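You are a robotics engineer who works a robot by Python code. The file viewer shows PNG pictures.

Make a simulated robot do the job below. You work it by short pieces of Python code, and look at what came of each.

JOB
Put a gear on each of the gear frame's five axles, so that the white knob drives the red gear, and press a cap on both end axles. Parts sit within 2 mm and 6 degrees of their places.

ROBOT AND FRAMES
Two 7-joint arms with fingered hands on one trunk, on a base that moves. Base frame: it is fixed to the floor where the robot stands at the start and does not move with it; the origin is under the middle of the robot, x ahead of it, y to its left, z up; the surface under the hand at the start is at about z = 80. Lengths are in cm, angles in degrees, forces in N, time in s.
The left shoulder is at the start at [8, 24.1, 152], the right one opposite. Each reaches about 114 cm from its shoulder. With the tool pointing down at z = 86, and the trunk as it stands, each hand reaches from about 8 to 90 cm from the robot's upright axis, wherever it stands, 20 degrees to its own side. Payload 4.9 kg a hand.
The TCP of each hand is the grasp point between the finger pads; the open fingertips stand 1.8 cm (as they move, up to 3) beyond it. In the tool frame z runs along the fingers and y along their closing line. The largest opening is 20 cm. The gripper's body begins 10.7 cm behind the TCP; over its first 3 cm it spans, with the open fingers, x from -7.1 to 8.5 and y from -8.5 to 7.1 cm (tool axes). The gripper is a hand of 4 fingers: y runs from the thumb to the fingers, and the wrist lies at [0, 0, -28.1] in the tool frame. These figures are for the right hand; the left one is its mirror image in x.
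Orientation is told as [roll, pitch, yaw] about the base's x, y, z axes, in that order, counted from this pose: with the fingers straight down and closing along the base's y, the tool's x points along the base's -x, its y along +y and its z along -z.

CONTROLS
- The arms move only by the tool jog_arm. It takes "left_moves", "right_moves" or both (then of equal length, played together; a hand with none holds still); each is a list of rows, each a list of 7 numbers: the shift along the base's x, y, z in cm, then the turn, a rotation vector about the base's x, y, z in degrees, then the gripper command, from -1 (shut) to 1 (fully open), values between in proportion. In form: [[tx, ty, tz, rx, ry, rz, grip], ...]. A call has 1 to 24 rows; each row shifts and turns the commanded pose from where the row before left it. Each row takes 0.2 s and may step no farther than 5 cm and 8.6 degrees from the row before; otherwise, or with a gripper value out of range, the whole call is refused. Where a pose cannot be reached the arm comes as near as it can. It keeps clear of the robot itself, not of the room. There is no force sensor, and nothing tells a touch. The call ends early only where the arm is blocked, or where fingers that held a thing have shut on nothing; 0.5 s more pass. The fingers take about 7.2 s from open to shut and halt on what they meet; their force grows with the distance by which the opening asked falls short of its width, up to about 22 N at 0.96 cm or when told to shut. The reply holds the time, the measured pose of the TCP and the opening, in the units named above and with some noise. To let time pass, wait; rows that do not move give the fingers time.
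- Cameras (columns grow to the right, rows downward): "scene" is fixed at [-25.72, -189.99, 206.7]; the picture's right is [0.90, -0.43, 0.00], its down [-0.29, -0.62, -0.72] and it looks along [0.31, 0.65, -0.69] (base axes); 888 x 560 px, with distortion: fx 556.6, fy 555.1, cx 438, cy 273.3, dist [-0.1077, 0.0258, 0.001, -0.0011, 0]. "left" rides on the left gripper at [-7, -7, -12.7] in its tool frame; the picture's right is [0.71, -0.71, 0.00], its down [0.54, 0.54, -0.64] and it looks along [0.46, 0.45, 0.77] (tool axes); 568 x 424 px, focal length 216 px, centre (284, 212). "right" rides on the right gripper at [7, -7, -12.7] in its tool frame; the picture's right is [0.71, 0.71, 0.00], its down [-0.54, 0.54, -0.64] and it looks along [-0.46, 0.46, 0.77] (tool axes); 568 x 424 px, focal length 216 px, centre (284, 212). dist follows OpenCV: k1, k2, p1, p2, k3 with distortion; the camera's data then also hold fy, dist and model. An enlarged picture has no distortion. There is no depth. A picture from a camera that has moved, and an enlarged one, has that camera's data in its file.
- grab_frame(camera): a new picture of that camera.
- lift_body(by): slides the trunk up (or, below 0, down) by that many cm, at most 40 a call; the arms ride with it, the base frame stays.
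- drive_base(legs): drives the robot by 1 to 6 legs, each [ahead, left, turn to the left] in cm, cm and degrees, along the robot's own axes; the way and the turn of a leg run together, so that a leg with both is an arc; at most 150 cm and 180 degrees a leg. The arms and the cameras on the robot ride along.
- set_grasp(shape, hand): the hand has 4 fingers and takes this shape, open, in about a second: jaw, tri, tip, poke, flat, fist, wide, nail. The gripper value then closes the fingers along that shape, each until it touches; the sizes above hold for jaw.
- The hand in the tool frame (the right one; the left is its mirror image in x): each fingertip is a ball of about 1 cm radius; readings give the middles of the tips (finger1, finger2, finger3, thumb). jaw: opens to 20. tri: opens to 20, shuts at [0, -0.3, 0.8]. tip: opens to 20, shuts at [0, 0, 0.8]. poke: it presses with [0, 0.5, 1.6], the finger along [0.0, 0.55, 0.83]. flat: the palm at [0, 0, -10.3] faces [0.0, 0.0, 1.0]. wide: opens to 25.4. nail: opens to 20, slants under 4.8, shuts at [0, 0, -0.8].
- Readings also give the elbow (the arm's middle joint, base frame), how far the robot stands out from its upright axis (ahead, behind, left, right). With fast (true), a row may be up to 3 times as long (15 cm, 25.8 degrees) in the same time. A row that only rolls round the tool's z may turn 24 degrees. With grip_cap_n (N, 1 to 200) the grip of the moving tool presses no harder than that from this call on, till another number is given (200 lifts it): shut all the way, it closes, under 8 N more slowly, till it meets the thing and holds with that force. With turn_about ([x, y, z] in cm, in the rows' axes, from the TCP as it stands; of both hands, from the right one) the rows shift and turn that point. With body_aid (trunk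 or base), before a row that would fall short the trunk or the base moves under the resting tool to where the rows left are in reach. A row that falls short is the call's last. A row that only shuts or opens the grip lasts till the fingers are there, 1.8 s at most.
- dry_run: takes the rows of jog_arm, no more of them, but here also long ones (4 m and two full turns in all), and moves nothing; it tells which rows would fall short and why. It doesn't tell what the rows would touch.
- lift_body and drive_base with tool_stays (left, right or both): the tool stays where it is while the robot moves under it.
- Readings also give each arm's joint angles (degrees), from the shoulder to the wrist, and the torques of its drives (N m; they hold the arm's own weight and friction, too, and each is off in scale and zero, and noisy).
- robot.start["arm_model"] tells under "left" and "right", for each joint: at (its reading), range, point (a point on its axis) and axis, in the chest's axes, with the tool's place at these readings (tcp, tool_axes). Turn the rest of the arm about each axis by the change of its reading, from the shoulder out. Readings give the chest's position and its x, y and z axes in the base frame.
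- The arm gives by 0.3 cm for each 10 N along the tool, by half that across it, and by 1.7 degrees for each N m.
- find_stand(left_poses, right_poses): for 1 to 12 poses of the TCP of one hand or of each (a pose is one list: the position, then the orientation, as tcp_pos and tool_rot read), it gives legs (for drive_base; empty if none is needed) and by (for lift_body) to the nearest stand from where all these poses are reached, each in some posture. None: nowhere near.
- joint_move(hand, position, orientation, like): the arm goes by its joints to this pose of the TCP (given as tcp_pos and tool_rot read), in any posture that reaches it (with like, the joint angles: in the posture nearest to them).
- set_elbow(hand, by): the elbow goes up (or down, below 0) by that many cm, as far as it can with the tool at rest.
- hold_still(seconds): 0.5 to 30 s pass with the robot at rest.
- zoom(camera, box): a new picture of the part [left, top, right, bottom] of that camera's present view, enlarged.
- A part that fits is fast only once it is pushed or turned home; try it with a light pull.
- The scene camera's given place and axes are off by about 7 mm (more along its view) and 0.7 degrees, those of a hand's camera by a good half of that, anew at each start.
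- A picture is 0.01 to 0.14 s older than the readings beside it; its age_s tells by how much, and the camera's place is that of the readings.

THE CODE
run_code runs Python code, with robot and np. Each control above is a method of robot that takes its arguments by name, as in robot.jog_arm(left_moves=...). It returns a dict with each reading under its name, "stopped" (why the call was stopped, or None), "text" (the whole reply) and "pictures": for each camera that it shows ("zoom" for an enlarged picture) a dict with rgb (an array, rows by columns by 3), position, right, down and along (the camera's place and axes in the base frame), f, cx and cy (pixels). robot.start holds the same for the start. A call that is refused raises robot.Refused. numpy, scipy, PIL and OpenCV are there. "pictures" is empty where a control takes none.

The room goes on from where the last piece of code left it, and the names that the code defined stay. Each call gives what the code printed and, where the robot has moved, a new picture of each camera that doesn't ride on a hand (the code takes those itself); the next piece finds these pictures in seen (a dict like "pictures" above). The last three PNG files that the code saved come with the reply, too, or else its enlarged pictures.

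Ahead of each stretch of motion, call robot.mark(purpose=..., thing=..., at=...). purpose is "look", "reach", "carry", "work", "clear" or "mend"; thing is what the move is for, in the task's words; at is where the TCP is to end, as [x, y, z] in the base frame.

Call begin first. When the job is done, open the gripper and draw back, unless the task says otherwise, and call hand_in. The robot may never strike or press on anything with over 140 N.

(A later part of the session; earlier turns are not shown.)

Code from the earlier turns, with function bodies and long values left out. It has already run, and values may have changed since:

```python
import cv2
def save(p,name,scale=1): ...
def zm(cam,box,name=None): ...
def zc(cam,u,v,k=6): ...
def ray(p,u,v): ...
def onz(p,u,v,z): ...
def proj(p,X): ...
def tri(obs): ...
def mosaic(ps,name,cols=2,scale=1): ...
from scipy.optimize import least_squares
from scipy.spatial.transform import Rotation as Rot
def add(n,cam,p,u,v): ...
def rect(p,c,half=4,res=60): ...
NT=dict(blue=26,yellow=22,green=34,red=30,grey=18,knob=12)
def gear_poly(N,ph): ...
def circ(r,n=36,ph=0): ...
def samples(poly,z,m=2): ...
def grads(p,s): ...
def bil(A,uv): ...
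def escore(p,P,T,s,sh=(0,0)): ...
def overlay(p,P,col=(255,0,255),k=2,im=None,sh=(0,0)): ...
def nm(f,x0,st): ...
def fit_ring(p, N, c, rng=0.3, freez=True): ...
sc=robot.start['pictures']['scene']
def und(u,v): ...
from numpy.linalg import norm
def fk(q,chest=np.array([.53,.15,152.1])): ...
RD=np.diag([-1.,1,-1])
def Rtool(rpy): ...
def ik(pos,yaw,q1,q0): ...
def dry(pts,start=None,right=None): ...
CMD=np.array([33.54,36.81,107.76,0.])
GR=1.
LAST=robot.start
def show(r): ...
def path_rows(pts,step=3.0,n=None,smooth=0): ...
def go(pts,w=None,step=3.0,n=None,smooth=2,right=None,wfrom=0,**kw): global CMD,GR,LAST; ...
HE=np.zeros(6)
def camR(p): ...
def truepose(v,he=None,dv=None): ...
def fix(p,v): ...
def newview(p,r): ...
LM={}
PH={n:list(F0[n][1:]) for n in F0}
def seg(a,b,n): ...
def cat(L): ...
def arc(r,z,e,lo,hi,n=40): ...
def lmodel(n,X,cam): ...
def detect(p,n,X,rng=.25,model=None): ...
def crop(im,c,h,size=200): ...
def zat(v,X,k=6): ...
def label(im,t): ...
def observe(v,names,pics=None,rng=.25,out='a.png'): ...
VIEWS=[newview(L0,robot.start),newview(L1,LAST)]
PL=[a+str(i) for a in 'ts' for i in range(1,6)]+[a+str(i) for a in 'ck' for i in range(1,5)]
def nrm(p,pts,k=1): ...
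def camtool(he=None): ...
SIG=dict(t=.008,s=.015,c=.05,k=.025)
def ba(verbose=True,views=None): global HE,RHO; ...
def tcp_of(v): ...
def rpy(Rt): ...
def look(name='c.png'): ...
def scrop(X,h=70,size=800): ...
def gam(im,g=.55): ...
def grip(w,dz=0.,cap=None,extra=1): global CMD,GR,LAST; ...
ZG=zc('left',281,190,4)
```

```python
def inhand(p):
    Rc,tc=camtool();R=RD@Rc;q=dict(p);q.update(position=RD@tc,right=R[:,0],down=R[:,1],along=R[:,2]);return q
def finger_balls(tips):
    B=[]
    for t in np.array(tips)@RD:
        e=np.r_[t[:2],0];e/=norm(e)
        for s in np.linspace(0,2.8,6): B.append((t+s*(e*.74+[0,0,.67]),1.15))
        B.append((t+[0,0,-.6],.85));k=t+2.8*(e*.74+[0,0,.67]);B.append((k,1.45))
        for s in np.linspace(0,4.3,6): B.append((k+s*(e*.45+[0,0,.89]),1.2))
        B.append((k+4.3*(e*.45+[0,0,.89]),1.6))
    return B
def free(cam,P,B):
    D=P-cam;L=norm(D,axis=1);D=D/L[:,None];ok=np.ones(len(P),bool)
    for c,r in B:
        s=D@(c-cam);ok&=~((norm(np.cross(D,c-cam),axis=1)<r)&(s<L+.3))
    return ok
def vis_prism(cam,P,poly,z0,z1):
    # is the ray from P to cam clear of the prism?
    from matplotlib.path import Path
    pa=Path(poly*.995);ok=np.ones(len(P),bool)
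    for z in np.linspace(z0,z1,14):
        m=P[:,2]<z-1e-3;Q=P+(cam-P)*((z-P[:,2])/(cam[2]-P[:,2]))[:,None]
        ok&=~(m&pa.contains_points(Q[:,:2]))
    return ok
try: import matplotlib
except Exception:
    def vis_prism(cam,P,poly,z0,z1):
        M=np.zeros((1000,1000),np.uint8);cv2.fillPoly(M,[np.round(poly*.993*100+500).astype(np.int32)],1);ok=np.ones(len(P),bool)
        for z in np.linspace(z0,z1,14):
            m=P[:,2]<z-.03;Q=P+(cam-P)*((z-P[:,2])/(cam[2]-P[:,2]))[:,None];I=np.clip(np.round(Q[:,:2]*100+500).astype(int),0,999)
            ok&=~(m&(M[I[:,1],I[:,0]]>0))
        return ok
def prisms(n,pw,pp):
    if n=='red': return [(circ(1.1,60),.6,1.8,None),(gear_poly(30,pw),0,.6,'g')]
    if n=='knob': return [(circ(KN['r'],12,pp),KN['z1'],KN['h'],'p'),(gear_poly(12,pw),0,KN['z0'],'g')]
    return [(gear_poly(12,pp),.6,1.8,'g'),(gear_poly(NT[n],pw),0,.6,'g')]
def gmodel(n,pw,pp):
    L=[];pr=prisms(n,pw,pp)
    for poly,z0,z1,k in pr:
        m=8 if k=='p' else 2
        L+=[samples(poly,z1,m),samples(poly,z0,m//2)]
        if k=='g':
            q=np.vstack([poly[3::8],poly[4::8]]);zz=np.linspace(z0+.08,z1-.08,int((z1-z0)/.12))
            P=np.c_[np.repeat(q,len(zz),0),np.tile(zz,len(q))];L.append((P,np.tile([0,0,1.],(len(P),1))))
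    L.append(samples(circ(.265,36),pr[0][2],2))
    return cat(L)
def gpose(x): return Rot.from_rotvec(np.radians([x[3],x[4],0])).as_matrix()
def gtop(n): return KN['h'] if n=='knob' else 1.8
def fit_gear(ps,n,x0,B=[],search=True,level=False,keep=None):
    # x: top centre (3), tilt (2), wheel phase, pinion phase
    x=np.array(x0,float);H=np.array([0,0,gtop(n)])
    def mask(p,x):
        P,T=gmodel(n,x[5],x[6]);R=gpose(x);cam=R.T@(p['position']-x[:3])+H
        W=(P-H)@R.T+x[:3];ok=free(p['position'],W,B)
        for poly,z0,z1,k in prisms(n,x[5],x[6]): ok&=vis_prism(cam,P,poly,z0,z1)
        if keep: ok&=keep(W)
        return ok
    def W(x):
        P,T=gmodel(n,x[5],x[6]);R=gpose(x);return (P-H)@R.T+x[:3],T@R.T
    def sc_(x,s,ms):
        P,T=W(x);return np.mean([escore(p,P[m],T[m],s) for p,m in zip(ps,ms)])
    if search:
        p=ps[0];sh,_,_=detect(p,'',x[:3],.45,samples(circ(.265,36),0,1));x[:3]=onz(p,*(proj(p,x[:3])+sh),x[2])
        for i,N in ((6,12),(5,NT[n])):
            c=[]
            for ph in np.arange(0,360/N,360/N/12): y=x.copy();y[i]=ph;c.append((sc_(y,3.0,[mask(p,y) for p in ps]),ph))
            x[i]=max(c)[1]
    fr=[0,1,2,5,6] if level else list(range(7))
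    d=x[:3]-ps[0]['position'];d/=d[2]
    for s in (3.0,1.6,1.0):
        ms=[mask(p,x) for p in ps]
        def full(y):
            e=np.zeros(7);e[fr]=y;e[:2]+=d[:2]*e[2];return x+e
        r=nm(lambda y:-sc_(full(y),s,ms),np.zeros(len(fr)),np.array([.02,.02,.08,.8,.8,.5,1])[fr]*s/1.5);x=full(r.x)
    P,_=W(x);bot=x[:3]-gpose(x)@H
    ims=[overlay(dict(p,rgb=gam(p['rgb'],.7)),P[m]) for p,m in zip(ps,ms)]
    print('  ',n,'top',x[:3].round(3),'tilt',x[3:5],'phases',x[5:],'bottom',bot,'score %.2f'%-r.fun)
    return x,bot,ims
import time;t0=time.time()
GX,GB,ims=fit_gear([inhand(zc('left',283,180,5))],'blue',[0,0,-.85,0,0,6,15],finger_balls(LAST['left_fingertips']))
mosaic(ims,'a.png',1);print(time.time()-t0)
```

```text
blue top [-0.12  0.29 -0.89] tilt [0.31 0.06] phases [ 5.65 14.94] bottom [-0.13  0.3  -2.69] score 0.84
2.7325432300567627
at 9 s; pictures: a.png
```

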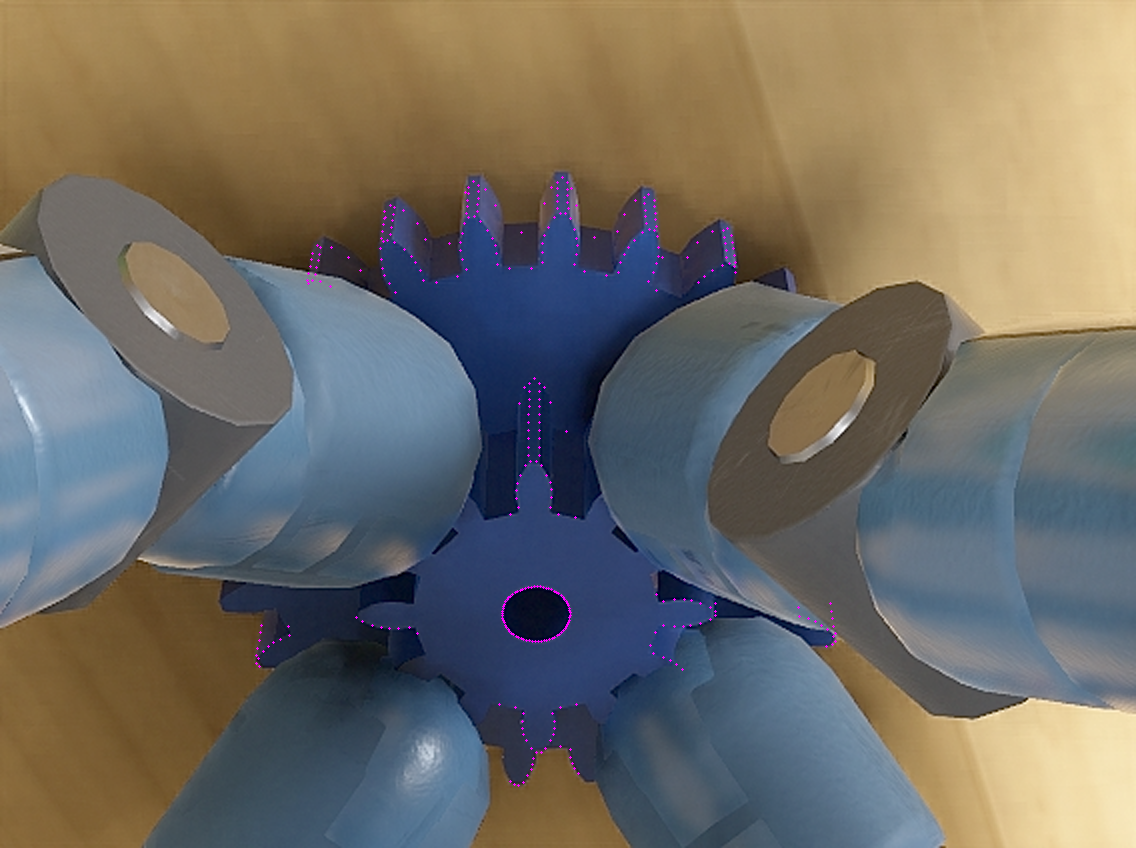

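```python
robot.mark(purpose='carry',thing='blue gear',at=[20.9,36.7,83.5])
r=go([[46.7,39.1,84.9,-12.8]],step=.7)
GX,GB,ims=fit_gear([inhand(zc('left',283,180,5))],'blue',GX,finger_balls(LAST['left_fingertips']))
mosaic([ims[0],gam(scrop([46.9,39,83]),.7)],'a.png',2,.8)
```

```text
t 10.5 tcp [46.72, 39.0, 84.74] [0.0, 0.1, -12.7] cmd [ 46.7  39.1  84.9 -12.8] w 2.51 stop None
  tips [[-1.97, 0.05, 0.58], [-0.01, 2.09, 0.49], [1.98, 0.0, 0.73], [-0.06, -1.89, 0.71]]
  q [-82.9, -43.7, 63.8, 109.4, 38.2, -87.2, 102.3] tau [-1.29, -21.81, 9.12, 10.32, 0.29, 0.1, -0.28] chest [0.52, 0.33, 151.95]
   blue top [-0.14  0.24 -0.89] tilt [ 1.66 -0.01] phases [ 6.22 15.44] bottom [-0.14  0.3  -2.69] score 0.89
at 11 s; pictures: scene, a.png
```

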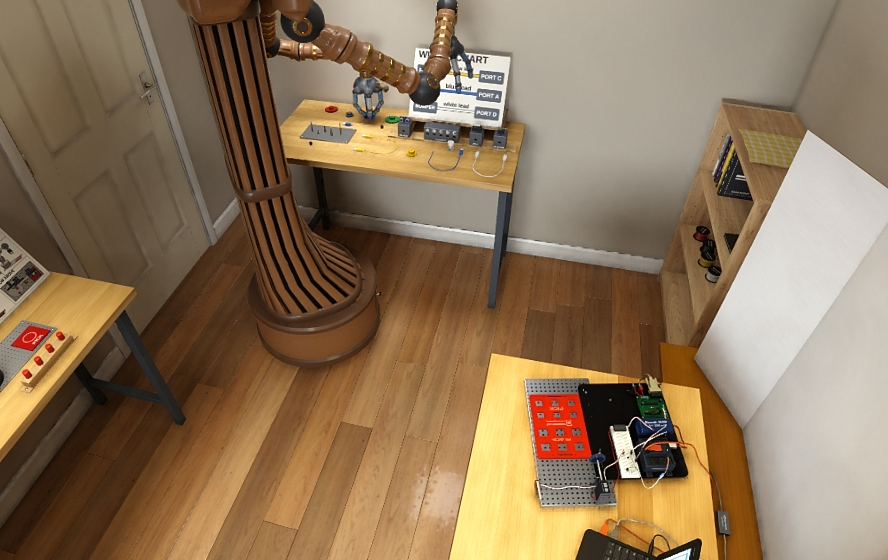

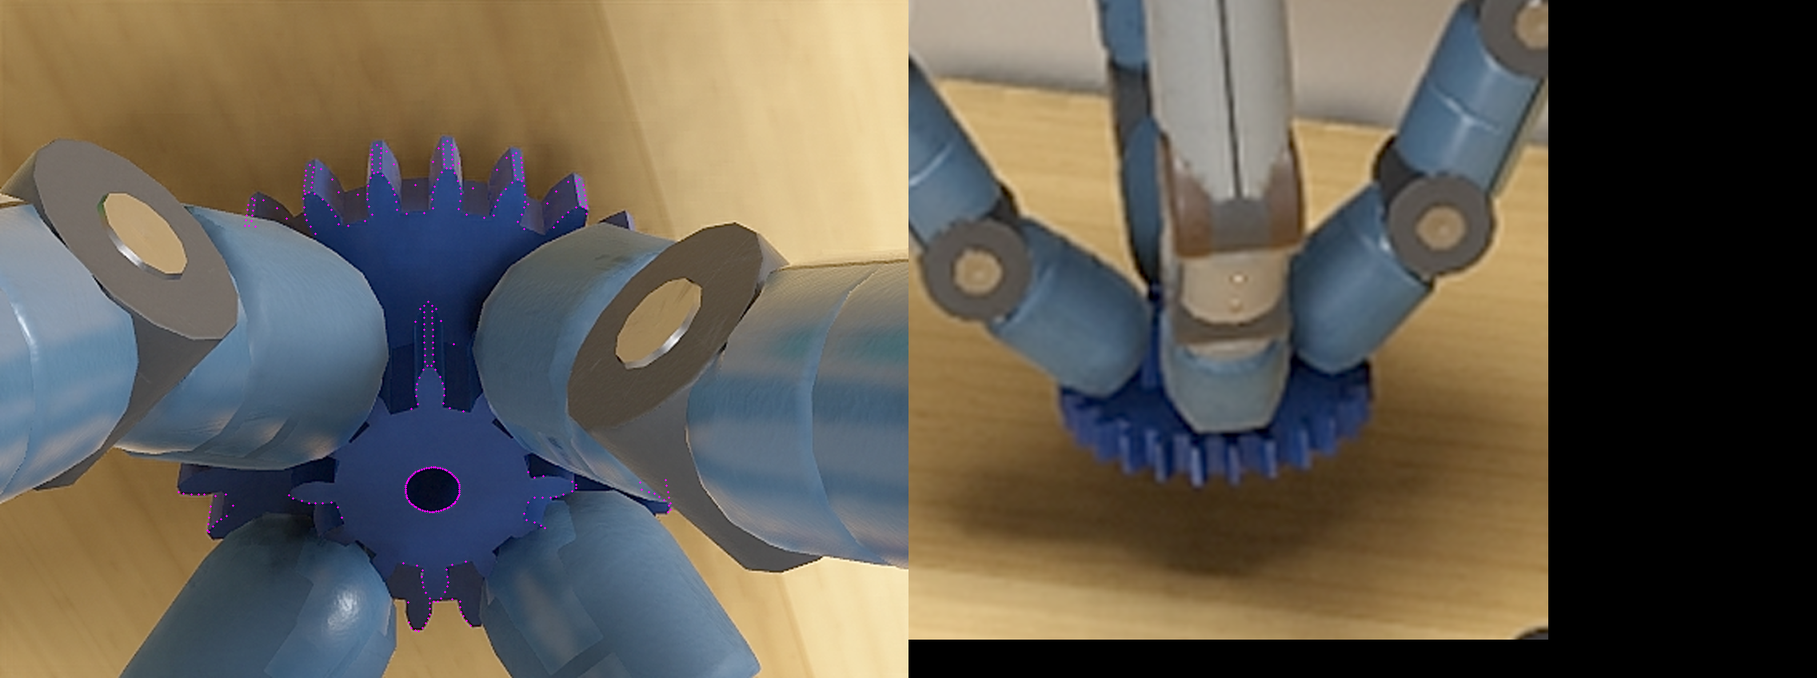

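```python
TILT=np.zeros(2)
def Rcmd(yaw,tilt): return Rot.from_rotvec(np.radians([tilt[0],tilt[1],0]))*Rot.from_euler('z',yaw,degrees=True)
def mkrows(pts,w=None,step=3.0,n=None,smooth=2,wfrom=0,tilt=None):
    D=path_rows(pts,step,n,smooth);g=GR if w is None else max(-1,w/10-1);n=len(D)
    T1=TILT if tilt is None else np.array(tilt,float);ys=CMD[3]+np.r_[0,np.cumsum(D[:,3])]
    Rs=[Rcmd(ys[i],TILT+(T1-TILT)*i/n) for i in range(n+1)]
    return [[*map(float,D[i,:3]),*map(float,np.degrees((Rs[i+1]*Rs[i].inv()).as_rotvec())),float(g if i>=wfrom else GR)] for i in range(n)],D,g,T1
def go(pts,w=None,step=3.0,n=None,smooth=2,right=None,wfrom=0,tilt=None,check=False,**kw):
    global CMD,GR,LAST,TILT
    rows,D,g,T1=mkrows(pts,w,step,n,smooth,wfrom,tilt);rk={}
    if right is not None: rk['right_moves']=right(len(rows))
    if check:
        t=robot.dry_run(left_moves=rows,**rk)['text']
        if not t.startswith('every row'): raise RuntimeError(t)
    r=robot.jog_arm(left_moves=rows,**rk,**kw);GR=g;TILT=T1
    CMD=CMD+D.sum(0);LAST=r;show(r)
    if r['stopped']: print(r['text'])
    return r
def Rz(a): return Rot.from_euler('z',a,degrees=True).as_matrix()
yaw=-30;off=Rz(yaw)@GB;tl=-(Rz(yaw)@np.r_[GX[3:5],0])[:2]
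tg=LM['t2']-off+[0,.1,2.0];print(tg,tl)
r=go([[43,38.8,88.3,-15],[24,36.9,88.4,-28],[*tg,yaw]],tilt=tl,check=True)
v=look();VIEWS.append(v)
observe(v,PL+['cap1','grey','red'],rng=.3)
GX,GB,ims=fit_gear([inhand(zc('left',283,180,5))],'blue',GX,finger_balls(LAST['left_fingertips']))
```

```text
[20.84 36.56 87.74] [-1.43  0.83]
t 13.4 tcp [20.89, 36.45, 87.91] [-2.1, -0.1, -30.1] cmd [ 20.84  36.56  87.74 -30.  ] w 2.48 stop None
  tips [[-1.94, -0.04, 0.7], [-0.01, 2.09, 0.49], [1.98, 0.0, 0.73], [-0.06, -1.89, 0.71]]
  q [-40.5, -57.1, 30.8, 135.3, 27.5, -83.4, 78.9] tau [-1.32, -20.58, 5.88, 11.93, 0.34, 0.11, -0.26] chest [0.29, 0.14, 152.01]
  tcp by camera pose [20.9  36.52 87.98] [ -2.05  -0.02 -30.07]
   blue top [-0.14  0.23 -0.92] tilt [ 1.74 -0.39] phases [ 6.27 15.5 ] bottom [-0.13  0.29 -2.72] score 0.88
at 13 s; pictures: scene, c.png, a.png
```

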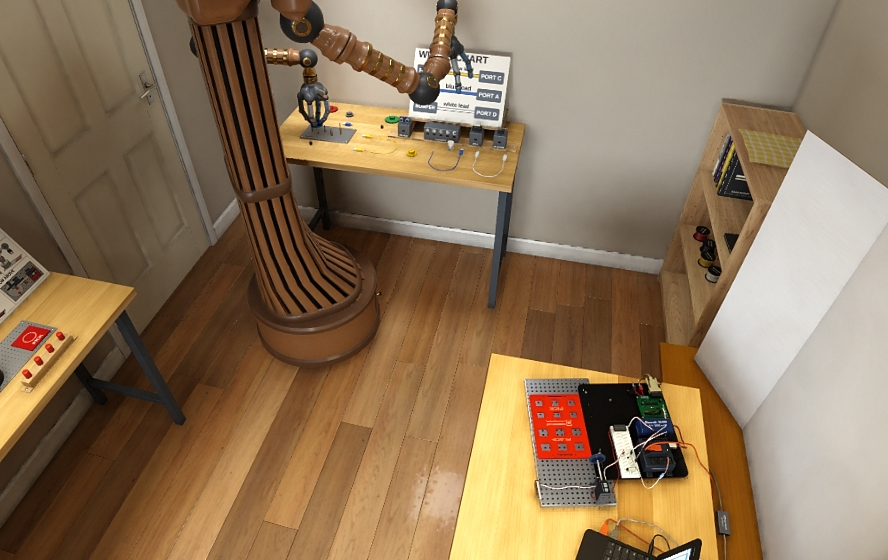

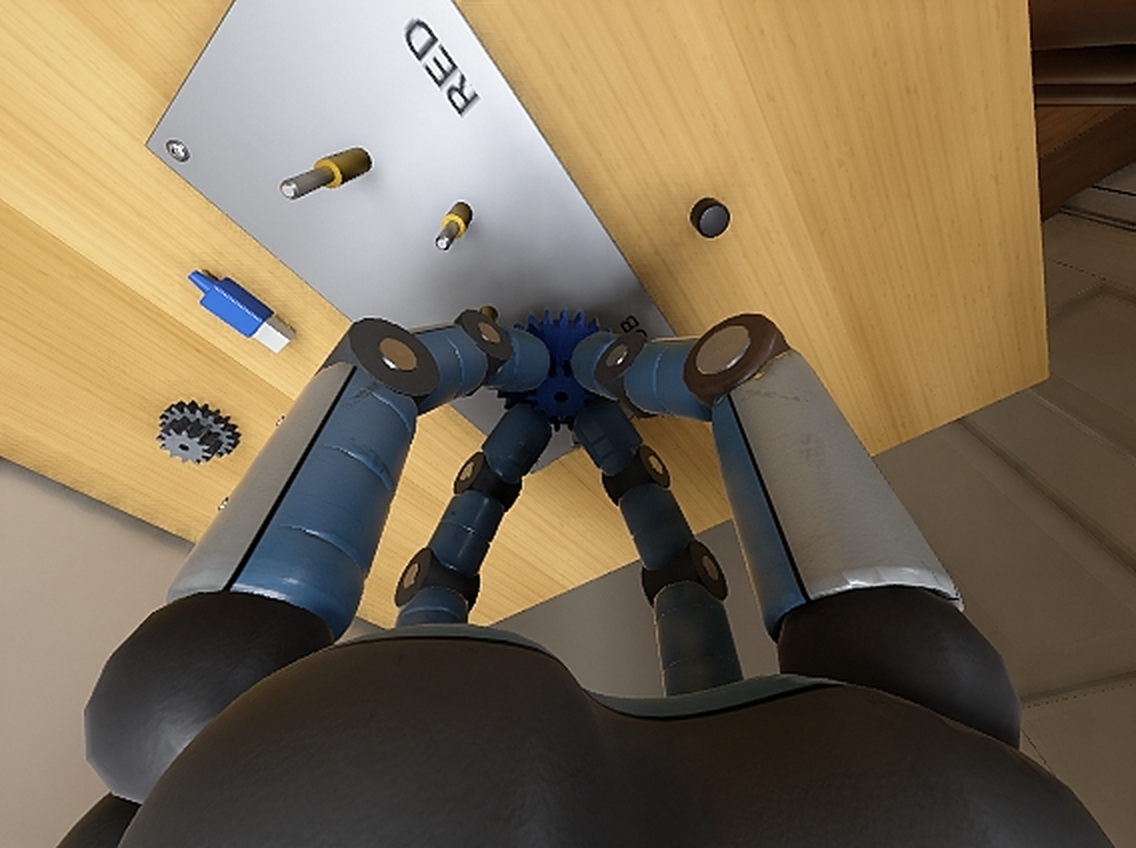

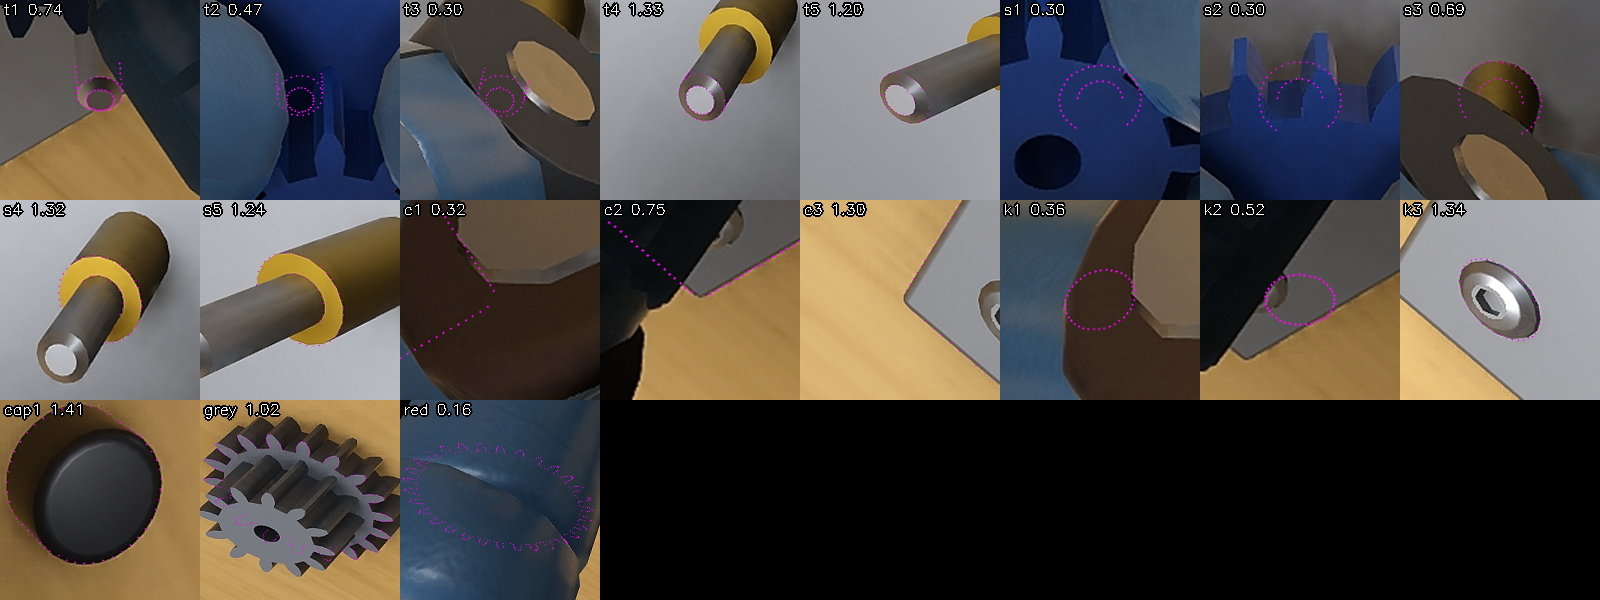

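```python
def keep(v,ns): v['obs']={n:o for n,o in v['obs'].items() if n in ns.split()}
keep(v,'t1 t4 t5 s4 s5 c2 c3 k3 cap1 grey');PH['red'][0]=0.2
ba()
def where(v,axle,GXv=None,GBv=None):
    x=GX if GXv is None else GXv;b=GB if GBv is None else GBv
    t,Rt=tcp_of(v);RH=Rt@RD;B=t+RH@b;ax=RH@gpose(x)@[0,0,1];tl=np.degrees([-ax[1],ax[0]]);y=rpy(Rt)[2]
    print('  tcp',t,'yaw %.2f'%y,'| part bottom',B,'tilt',tl,'phases',x[5:]+y,'| axle - bottom',(LM[axle]-B).round(3))
    return LM[axle]-B,tl,x[5:]+y
e,tl,ph=where(v,'t2')
save({'rgb':gam(scrop([21,37,84]),.7)},'a.png')
```

```text
1 [ 0.05 -0.04  0.03 -0.13  0.04 -0.04] {'t4': 0.001, 't5': 0.003, 's5': 0.005, 'c4': 0.025, 'k4': 0.005, 'c1': 0.009, 'k1': 0.006, 'blue': 0.005, 'grey': 0.004, 'red': 0.003, 'green': 0.006, 'cap1': 0.007, 'cap2': 0.014} [ 0.11 -0.84  0.07  0.24]
2 [-0.04  0.09 -0.01  0.05  0.04 -0.14] {'blue': 0.007, 'grey': 0.004, 'red': 0.003, 'green': 0.005, 'cap2': 0.014, 't5': 0.002, 't4': 0.003} [-0.19 -1.06 -0.32  0.19]
3 [-0.05 -0.03 -0.02  0.04  0.05 -0.01] {'t1': 0.005, 't4': 0.003, 't5': 0.002, 's4': 0.007, 's5': 0.006, 'c2': 0.032, 'c3': 0.007, 'k3': 0.003, 'cap1': 0.005, 'grey': 0.008} [-1.36]
HE [ 0.31  0.05 -0.18  0.01  0.11  0.51] [0.04 0.04 0.09 0.07 0.1  0.09] rho 1.041 cost 27.0
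{'blue': [46.96, 38.9, 80.61], 'c1': [12.5, 37.69, 80.78], 'cap1': [15.57, 30.23, 81.24], 'cap2': [49.59, 30.55, 81.24], 'green': [56.8, 35.53, 80.61], 'grey': [39.88, 48.58, 80.61], 'k1': [13.59, 37.84, 80.75], 'red': [33.76, 58.29, 80.61], 's1': [19.21, 40.2, 80.92], 's2': [20.93, 36.81, 80.93], 's3': [24.33, 36.92, 81.94], 's4': [26.06, 32.64, 82.94], 's5': [30.17, 31.68, 83.94], 't1': [19.21, 40.2, 85.71], 't2': [20.93, 36.81, 83.17], 't3': [24.33, 36.92, 84.16], 't4': [26.06, 32.64, 85.16], 't5': [30.17, 31.68, 86.76]}
[np.float64(3.803), np.float64(3.404), np.float64(4.617), np.float64(4.222)]
  tcp [20.86 36.49 87.95] yaw -30.07 | part bottom [20.84 36.72 85.23] tilt [-0.43 -0.14] phases [-23.81 -14.57] | axle - bottom [ 0.09  0.09 -2.06]
at 13 s; pictures: a.png
```

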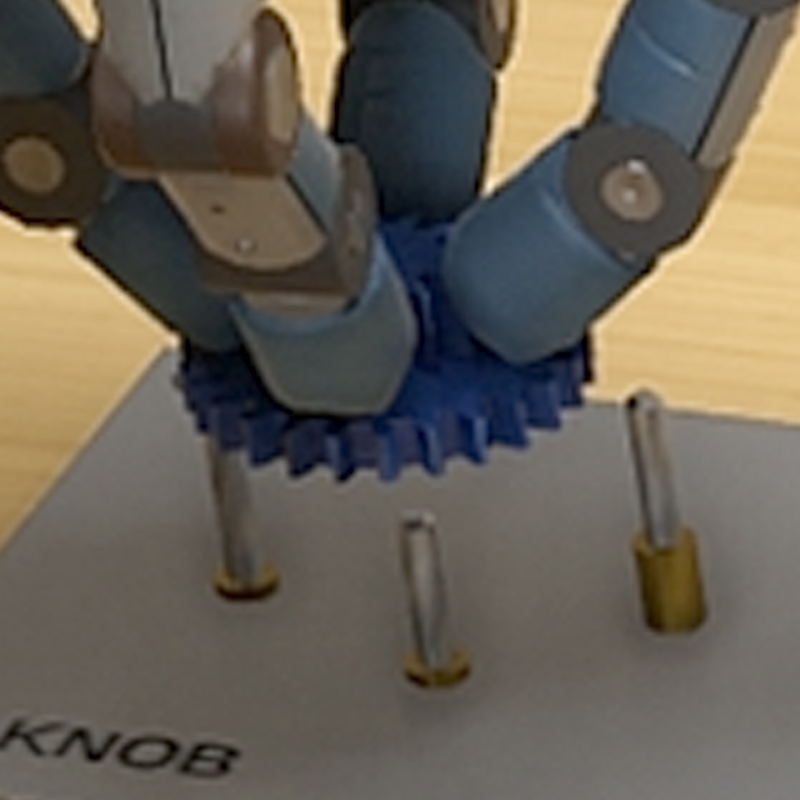

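```python
def refit(n,out=None,search=True):
    global GX,GB
    k=5 if n in('blue','yellow') else 4.4
    GX,GB,ims=fit_gear([inhand(zc('left',283,180,k))],n,GX,finger_balls(LAST['left_fingertips']),search=search)
    if out: mosaic(ims,out,1)
    return ims[0]
def locate(v):
    ns=list(v['obs']);X=np.array([LM[n] for n in ns]);d=np.array([[*v['obs'][n][:2],1] for n in ns]);d/=norm(d,axis=1)[:,None]
    sg=np.array([.015 if n in NT else .04 if n.startswith('cap') else SIG[n[0]] for n in ns])
    def e(x):
        R,t=truepose(v,HE,x);return np.cross((X-t)@R,d)
    s=least_squares(lambda x:np.r_[(e(x)/sg[:,None]).ravel(),x/[.05,.05,.05,.1,.1,.1]],np.zeros(6),loss='soft_l1',f_scale=2);v['d']=s.x
    print('  d',s.x,{n:round(float(a),3) for n,a in zip(ns,norm(e(s.x),axis=1))})
def measure(n,axle,names,out='b.png',search=True):
    v=look(None);observe(v,names.split(),rng=.2);locate(v);im=refit(n,search=search)
    mosaic([im,gam(scrop(LM[axle]+[0,0,0.5]),.7)],out,2,.8)
    return (v,*where(v,axle))
refit('blue');e,tl,ph=where(v,'t2')
r=go([CMD+[e[0],e[1],e[2]+.3,0]],step=.7,tilt=TILT-tl*.7)
v,e,tl,ph=measure('blue','t2','t1 t4 t5 s4 s5 c3 k3 cap1 grey')
```

```text
blue top [-0.1   0.19 -0.86] tilt [ 1.69 -0.28] phases [ 6.15 15.39] bottom [-0.1   0.24 -2.66] score 0.89
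  tcp [20.86 36.49 87.95] yaw -30.07 | part bottom [20.85 36.66 85.29] tilt [-0.42 -0.02] phases [-23.92 -14.68] | axle - bottom [ 0.09  0.15 -2.12]
t 14.4 tcp [20.99, 36.68, 85.73] [-1.7, 0.2, -30.0] cmd [ 20.93  36.71  85.92 -30.  ] w 2.5 stop None
  tips [[-1.94, -0.04, 0.7], [-0.01, 2.09, 0.49], [1.98, 0.0, 0.73], [-0.06, -1.89, 0.71]]
  q [-40.2, -56.3, 29.5, 132.6, 26.0, -81.4, 78.4] tau [-0.6, -20.99, 5.83, 12.59, 0.22, 0.25, -0.31] chest [0.33, 0.15, 152.0]
  tcp by camera pose [20.67 36.61 85.87] [ -1.69   0.23 -29.94]
  d [ 0.06  0.04  0.02 -0.02  0.06 -0.07] {'t1': 0.005, 't4': 0.001, 't5': 0.001, 's4': 0.006, 's5': 0.004, 'c3': 0.014, 'k3': 0.007, 'cap1': 0.003, 'grey': 0.005}
   blue top [-0.09  0.17 -0.85] tilt [ 1.79 -0.29] phases [ 5.57 14.79] bottom [-0.08  0.23 -2.65] score 0.86
  tcp [20.73 36.65 85.89] yaw -30.01 | part bottom [20.73 36.82 83.23] tilt [ 0.04 -0.03] phases [-24.44 -15.21] | axle - bottom [ 0.2  -0.01 -0.07]
at 14 s; pictures: scene, a.png, b.png
```

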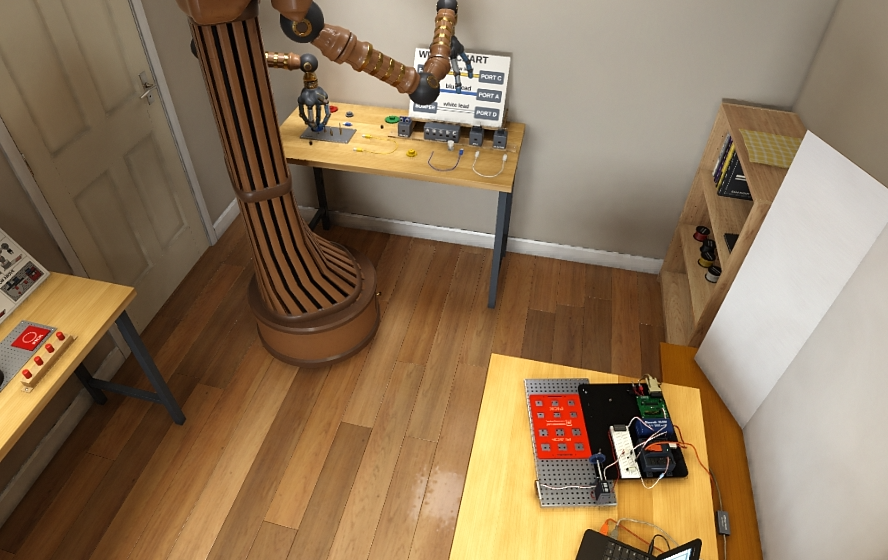

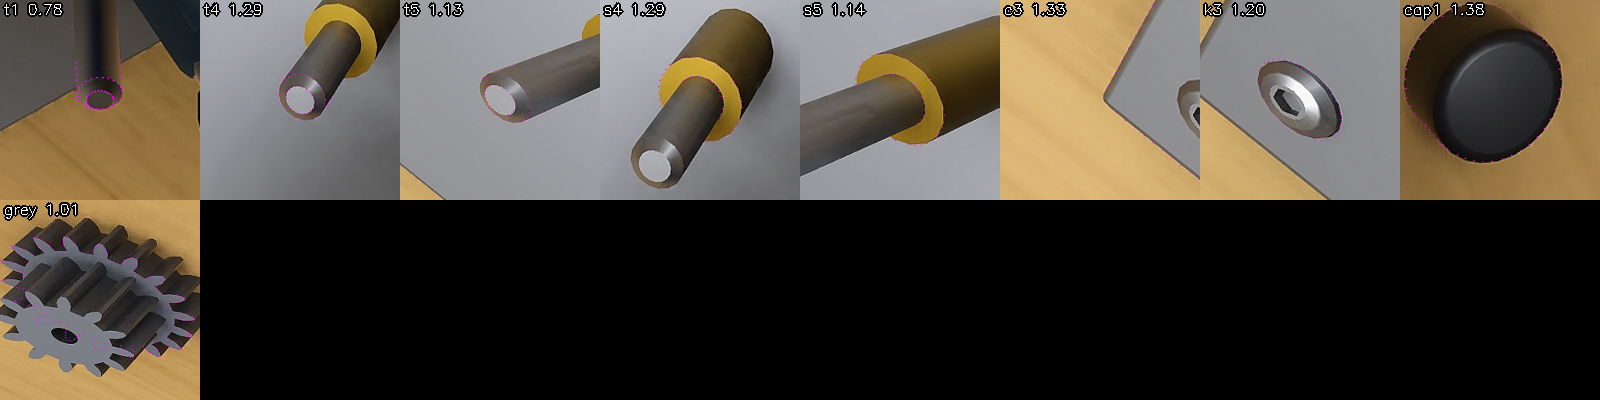

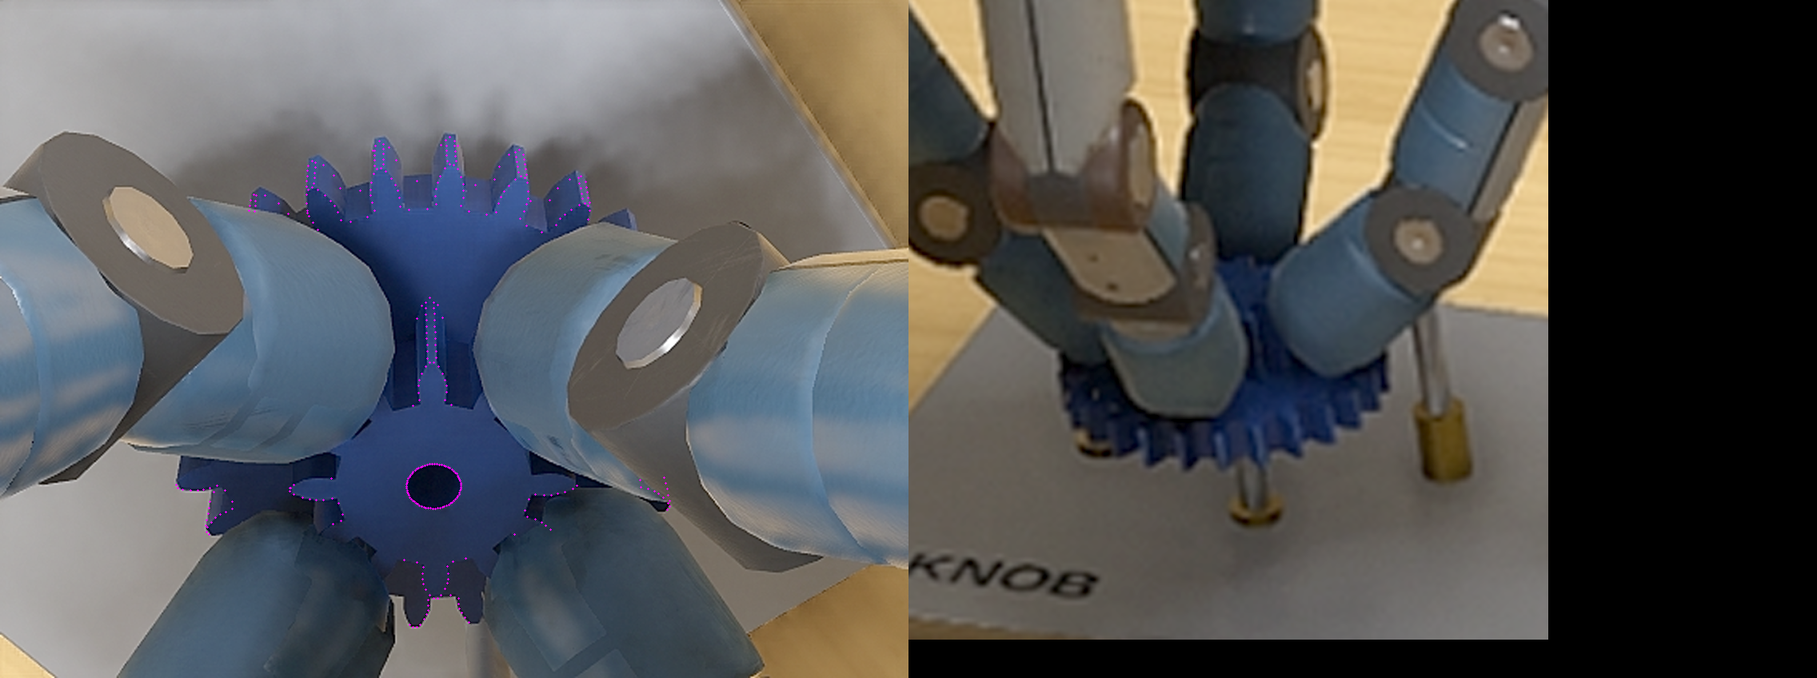

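```python
print(v['full']['age_s'])
v,e,tl,ph=measure('blue','t2','t1 t4 t5 s4 s5 c3 k3 cap1 grey',out='b.png')
print(fk(LAST['left_joint angles'],np.array(LAST['chest position']))[0],LAST['chest axes'])
```

```text
0.022
  tcp by camera pose [20.67 36.61 85.87] [ -1.69   0.23 -29.94]
  d [ 0.06  0.04  0.02 -0.02  0.06 -0.07] {'t1': 0.005, 't4': 0.001, 't5': 0.001, 's4': 0.007, 's5': 0.003, 'c3': 0.013, 'k3': 0.007, 'cap1': 0.003, 'grey': 0.005}
   blue top [-0.09  0.17 -0.85] tilt [ 1.83 -0.28] phases [ 5.56 14.81] bottom [-0.08  0.23 -2.65] score 0.87
  tcp [20.73 36.65 85.89] yaw -30.00 | part bottom [20.73 36.82 83.24] tilt [ 0.07 -0.04] phases [-24.44 -15.19] | axle - bottom [ 0.2  -0.01 -0.07]
[20.65 36.55 86.05] [[1.0, 0.0, -0.0025], [0.0, 1.0, -0.0014], [0.0025, 0.0014, 1.0]]
at 14 s; pictures: a.png, b.png
```

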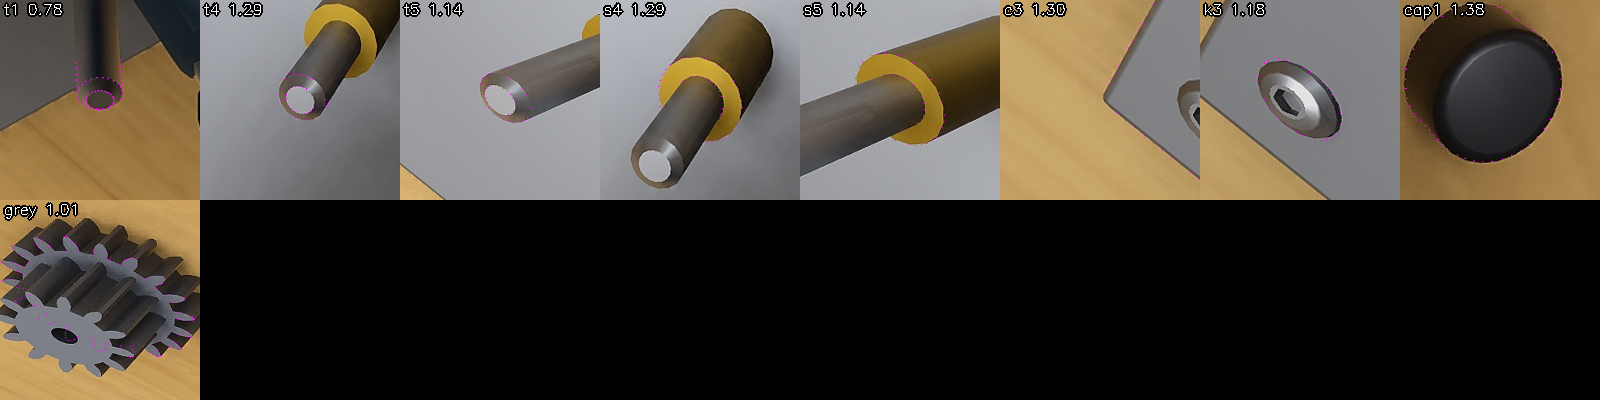

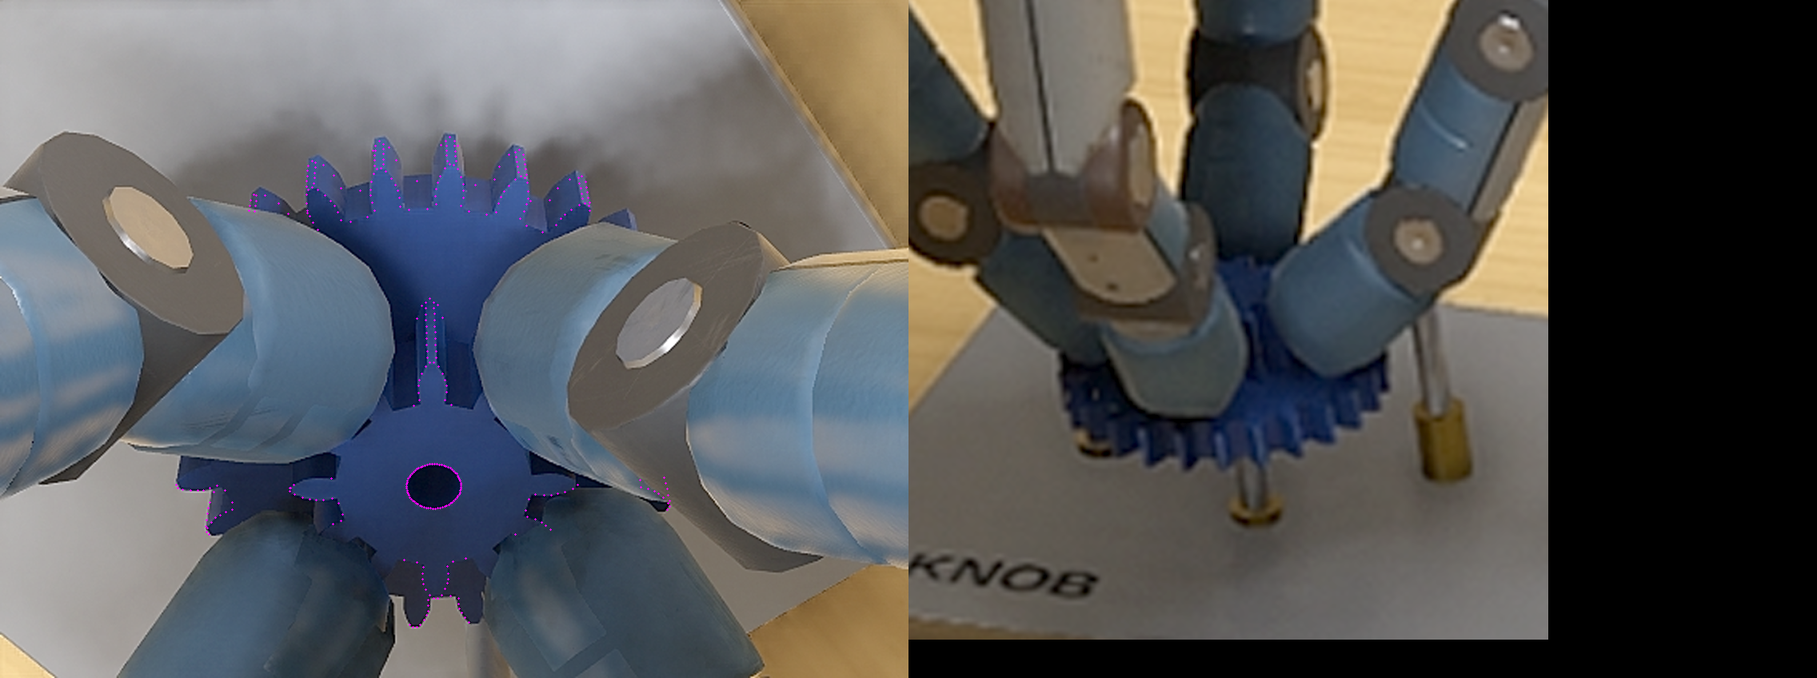

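```python
r=go([CMD+[.19,0,.03,0]],n=1)
v,e,tl,ph=measure('blue','t2','t1 t4 t5 s4 s5 c3 k3 cap1 grey',out='b.png')
import os;os.remove('a.png');os.remove('b.png');save({'rgb':gam(scrop([21,37,84],size=400),.7)},'a.png')
```

```text
t 15.1 tcp [21.06, 36.6, 85.87] [-1.6, 0.2, -30.0] cmd [ 21.12  36.71  85.95 -30.  ] w 2.5 stop None
  tips [[-1.94, -0.04, 0.7], [-0.01, 2.09, 0.49], [1.98, 0.0, 0.73], [-0.06, -1.89, 0.71]]
  q [-40.3, -56.0, 29.8, 132.6, 26.1, -81.6, 78.4] tau [-1.27, -20.31, 5.89, 12.37, 0.32, 0.03, -0.23] chest [0.34, 0.15, 152.0]
  tcp by camera pose [21.04 36.58 85.9 ] [ -1.72   0.15 -30.03]
  d [-0.06  0.1   0.03  0.02  0.08  0.02] {'t1': 0.004, 't4': 0.001, 't5': 0.001, 's4': 0.005, 's5': 0.003, 'c3': 0.009, 'k3': 0.003, 'cap1': 0.007, 'grey': 0.008}
   blue top [-0.09  0.17 -0.85] tilt [ 1.85 -0.29] phases [ 5.57 14.81] bottom [-0.08  0.23 -2.65] score 0.85
  tcp [20.99 36.68 85.94] yaw -30.01 | part bottom [20.98 36.85 83.28] tilt [ 0.06 -0.11] phases [-24.44 -15.2 ] | axle - bottom [-0.05 -0.04 -0.12]
at 15 s; pictures: scene, a.png
```

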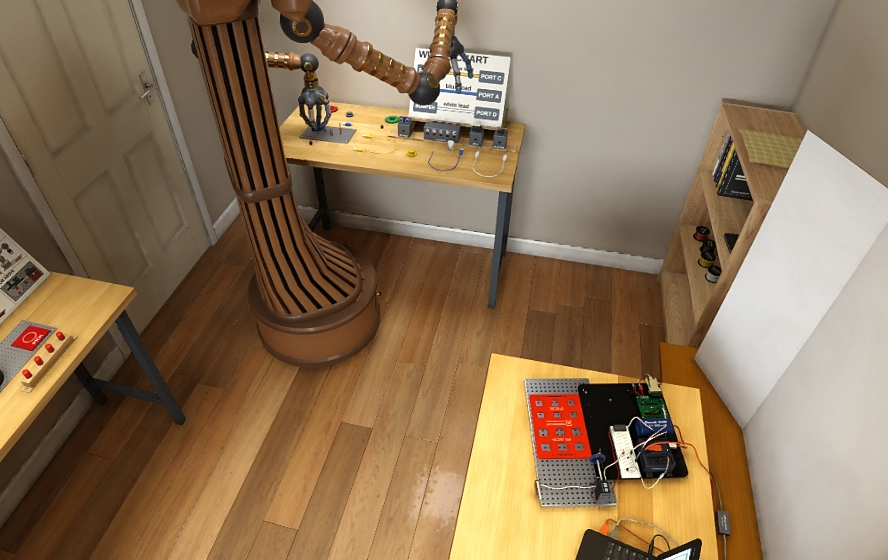

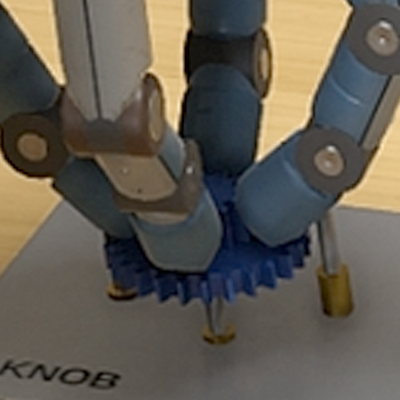

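```python
def quiet():
    for f in ('a.png','b.png','c.png'):
        if os.path.exists(f): os.remove(f)
r=go([CMD+[-.03,-.03,-.55,0]],n=3)
v,e,tl,ph=measure('blue','t2','t1 t4 t5 s4 s5 c3 k3 cap1 grey',out='b.png');quiet()
```

```text
t 15.9 tcp [21.02, 36.72, 85.3] [-1.6, 0.2, -30.0] cmd [ 21.09  36.68  85.4  -30.  ] w 2.5 stop None
  tips [[-1.94, -0.04, 0.7], [-0.01, 2.09, 0.49], [1.94, -0.13, 0.67], [-0.06, -1.89, 0.71]]
  q [-40.3, -55.8, 29.5, 131.9, 25.8, -81.3, 78.2] tau [-0.84, -20.03, 5.58, 12.28, 0.26, 0.35, -0.3] chest [0.32, 0.15, 152.0]
  tcp by camera pose [21.03 36.69 85.35] [ -1.7    0.2  -29.93]
  d [-0.08 -0.04  0.1   0.03  0.1  -0.07] {'t1': 0.006, 't4': 0.002, 't5': 0.001, 's4': 0.008, 's5': 0.006, 'c3': 0.013, 'k3': 0.006, 'cap1': 0.003, 'grey': 0.006}
   blue top [-0.1   0.17 -0.86] tilt [1.87 0.32] phases [ 5.63 14.9 ] bottom [-0.11  0.23 -2.66] score 0.87
  tcp [20.95 36.65 85.45] yaw -30.00 | part bottom [20.92 36.84 82.79] tilt [0.43 0.47] phases [-24.37 -15.1 ] | axle - bottom [ 0.01 -0.04  0.38]
at 16 s; pictures: scene, 185_zoom.png, 186_zoom.png, 187_zoom.png
```

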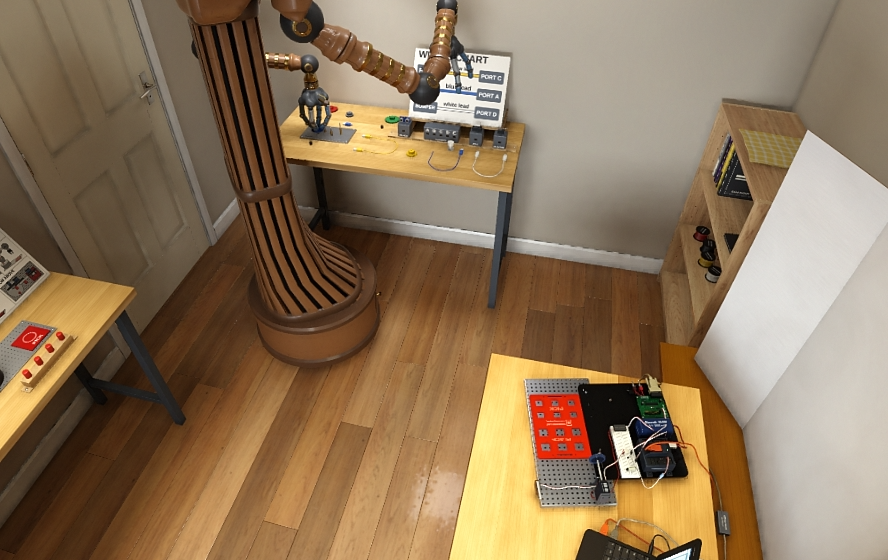

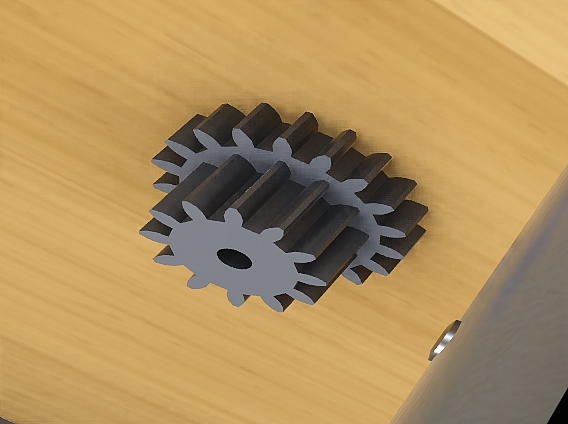

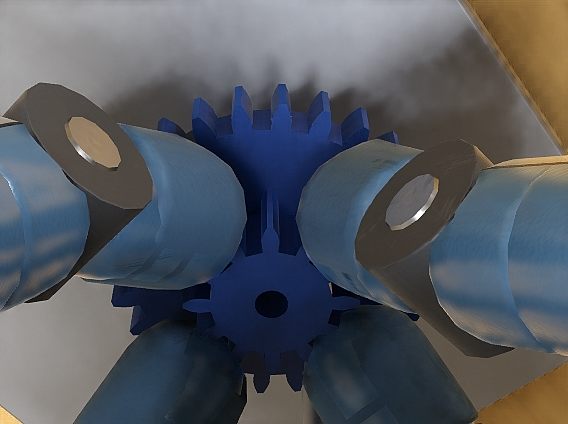

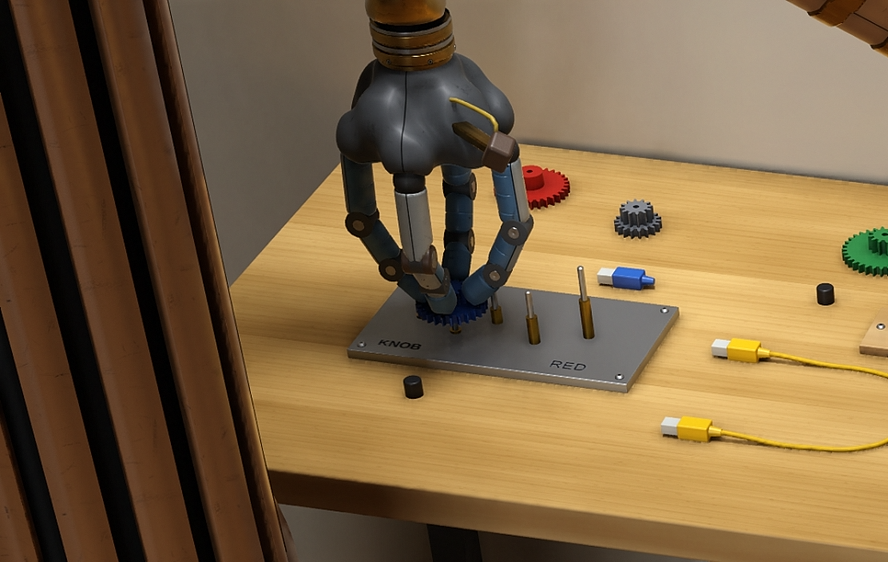

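```python
r=go([CMD+[0,-.02,-1.85,0]],n=5)
v,e,tl,ph=measure('blue','s2','t1 t4 t5 s4 s5 c3 k3 cap1 grey',out='b.png',search=False);os.remove('a.png')
```

```text
t 17.4 tcp [20.91, 36.52, 83.63] [-1.6, 0.2, -30.0] cmd [ 21.09  36.66  83.55 -30.  ] w 2.5 stop None
  tips [[-2.08, -0.06, 0.7], [0.05, 2.17, 0.48], [1.94, -0.13, 0.67], [-0.06, -1.89, 0.71]]
  q [-40.6, -55.2, 28.6, 129.6, 25.0, -79.4, 78.3] tau [-1.27, -18.52, 4.99, 13.22, 0.5, 0.83, -0.28] chest [0.32, 0.17, 151.98]
  tcp by camera pose [20.99 36.55 83.78] [ -1.64   0.22 -30.  ]
  d [-0.07  0.06 -0.06 -0.    0.11  0.01] {'t1': 0.005, 't4': 0.003, 't5': 0.001, 's4': 0.006, 's5': 0.001, 'c3': 0.018, 'k3': 0.005, 'cap1': 0.017, 'grey': 0.011}
   blue top [-0.09  0.2  -0.82] tilt [1.1  0.45] phases [ 6.23 15.45] bottom [-0.11  0.24 -2.62] score 0.74
  tcp [20.93 36.61 83.72] yaw -29.99 | part bottom [20.9  36.81 81.09] tilt [-0.13  0.96] phases [-23.76 -14.54] | axle - bottom [ 0.03 -0.   -0.16]
at 17 s; pictures: scene, b.png
```

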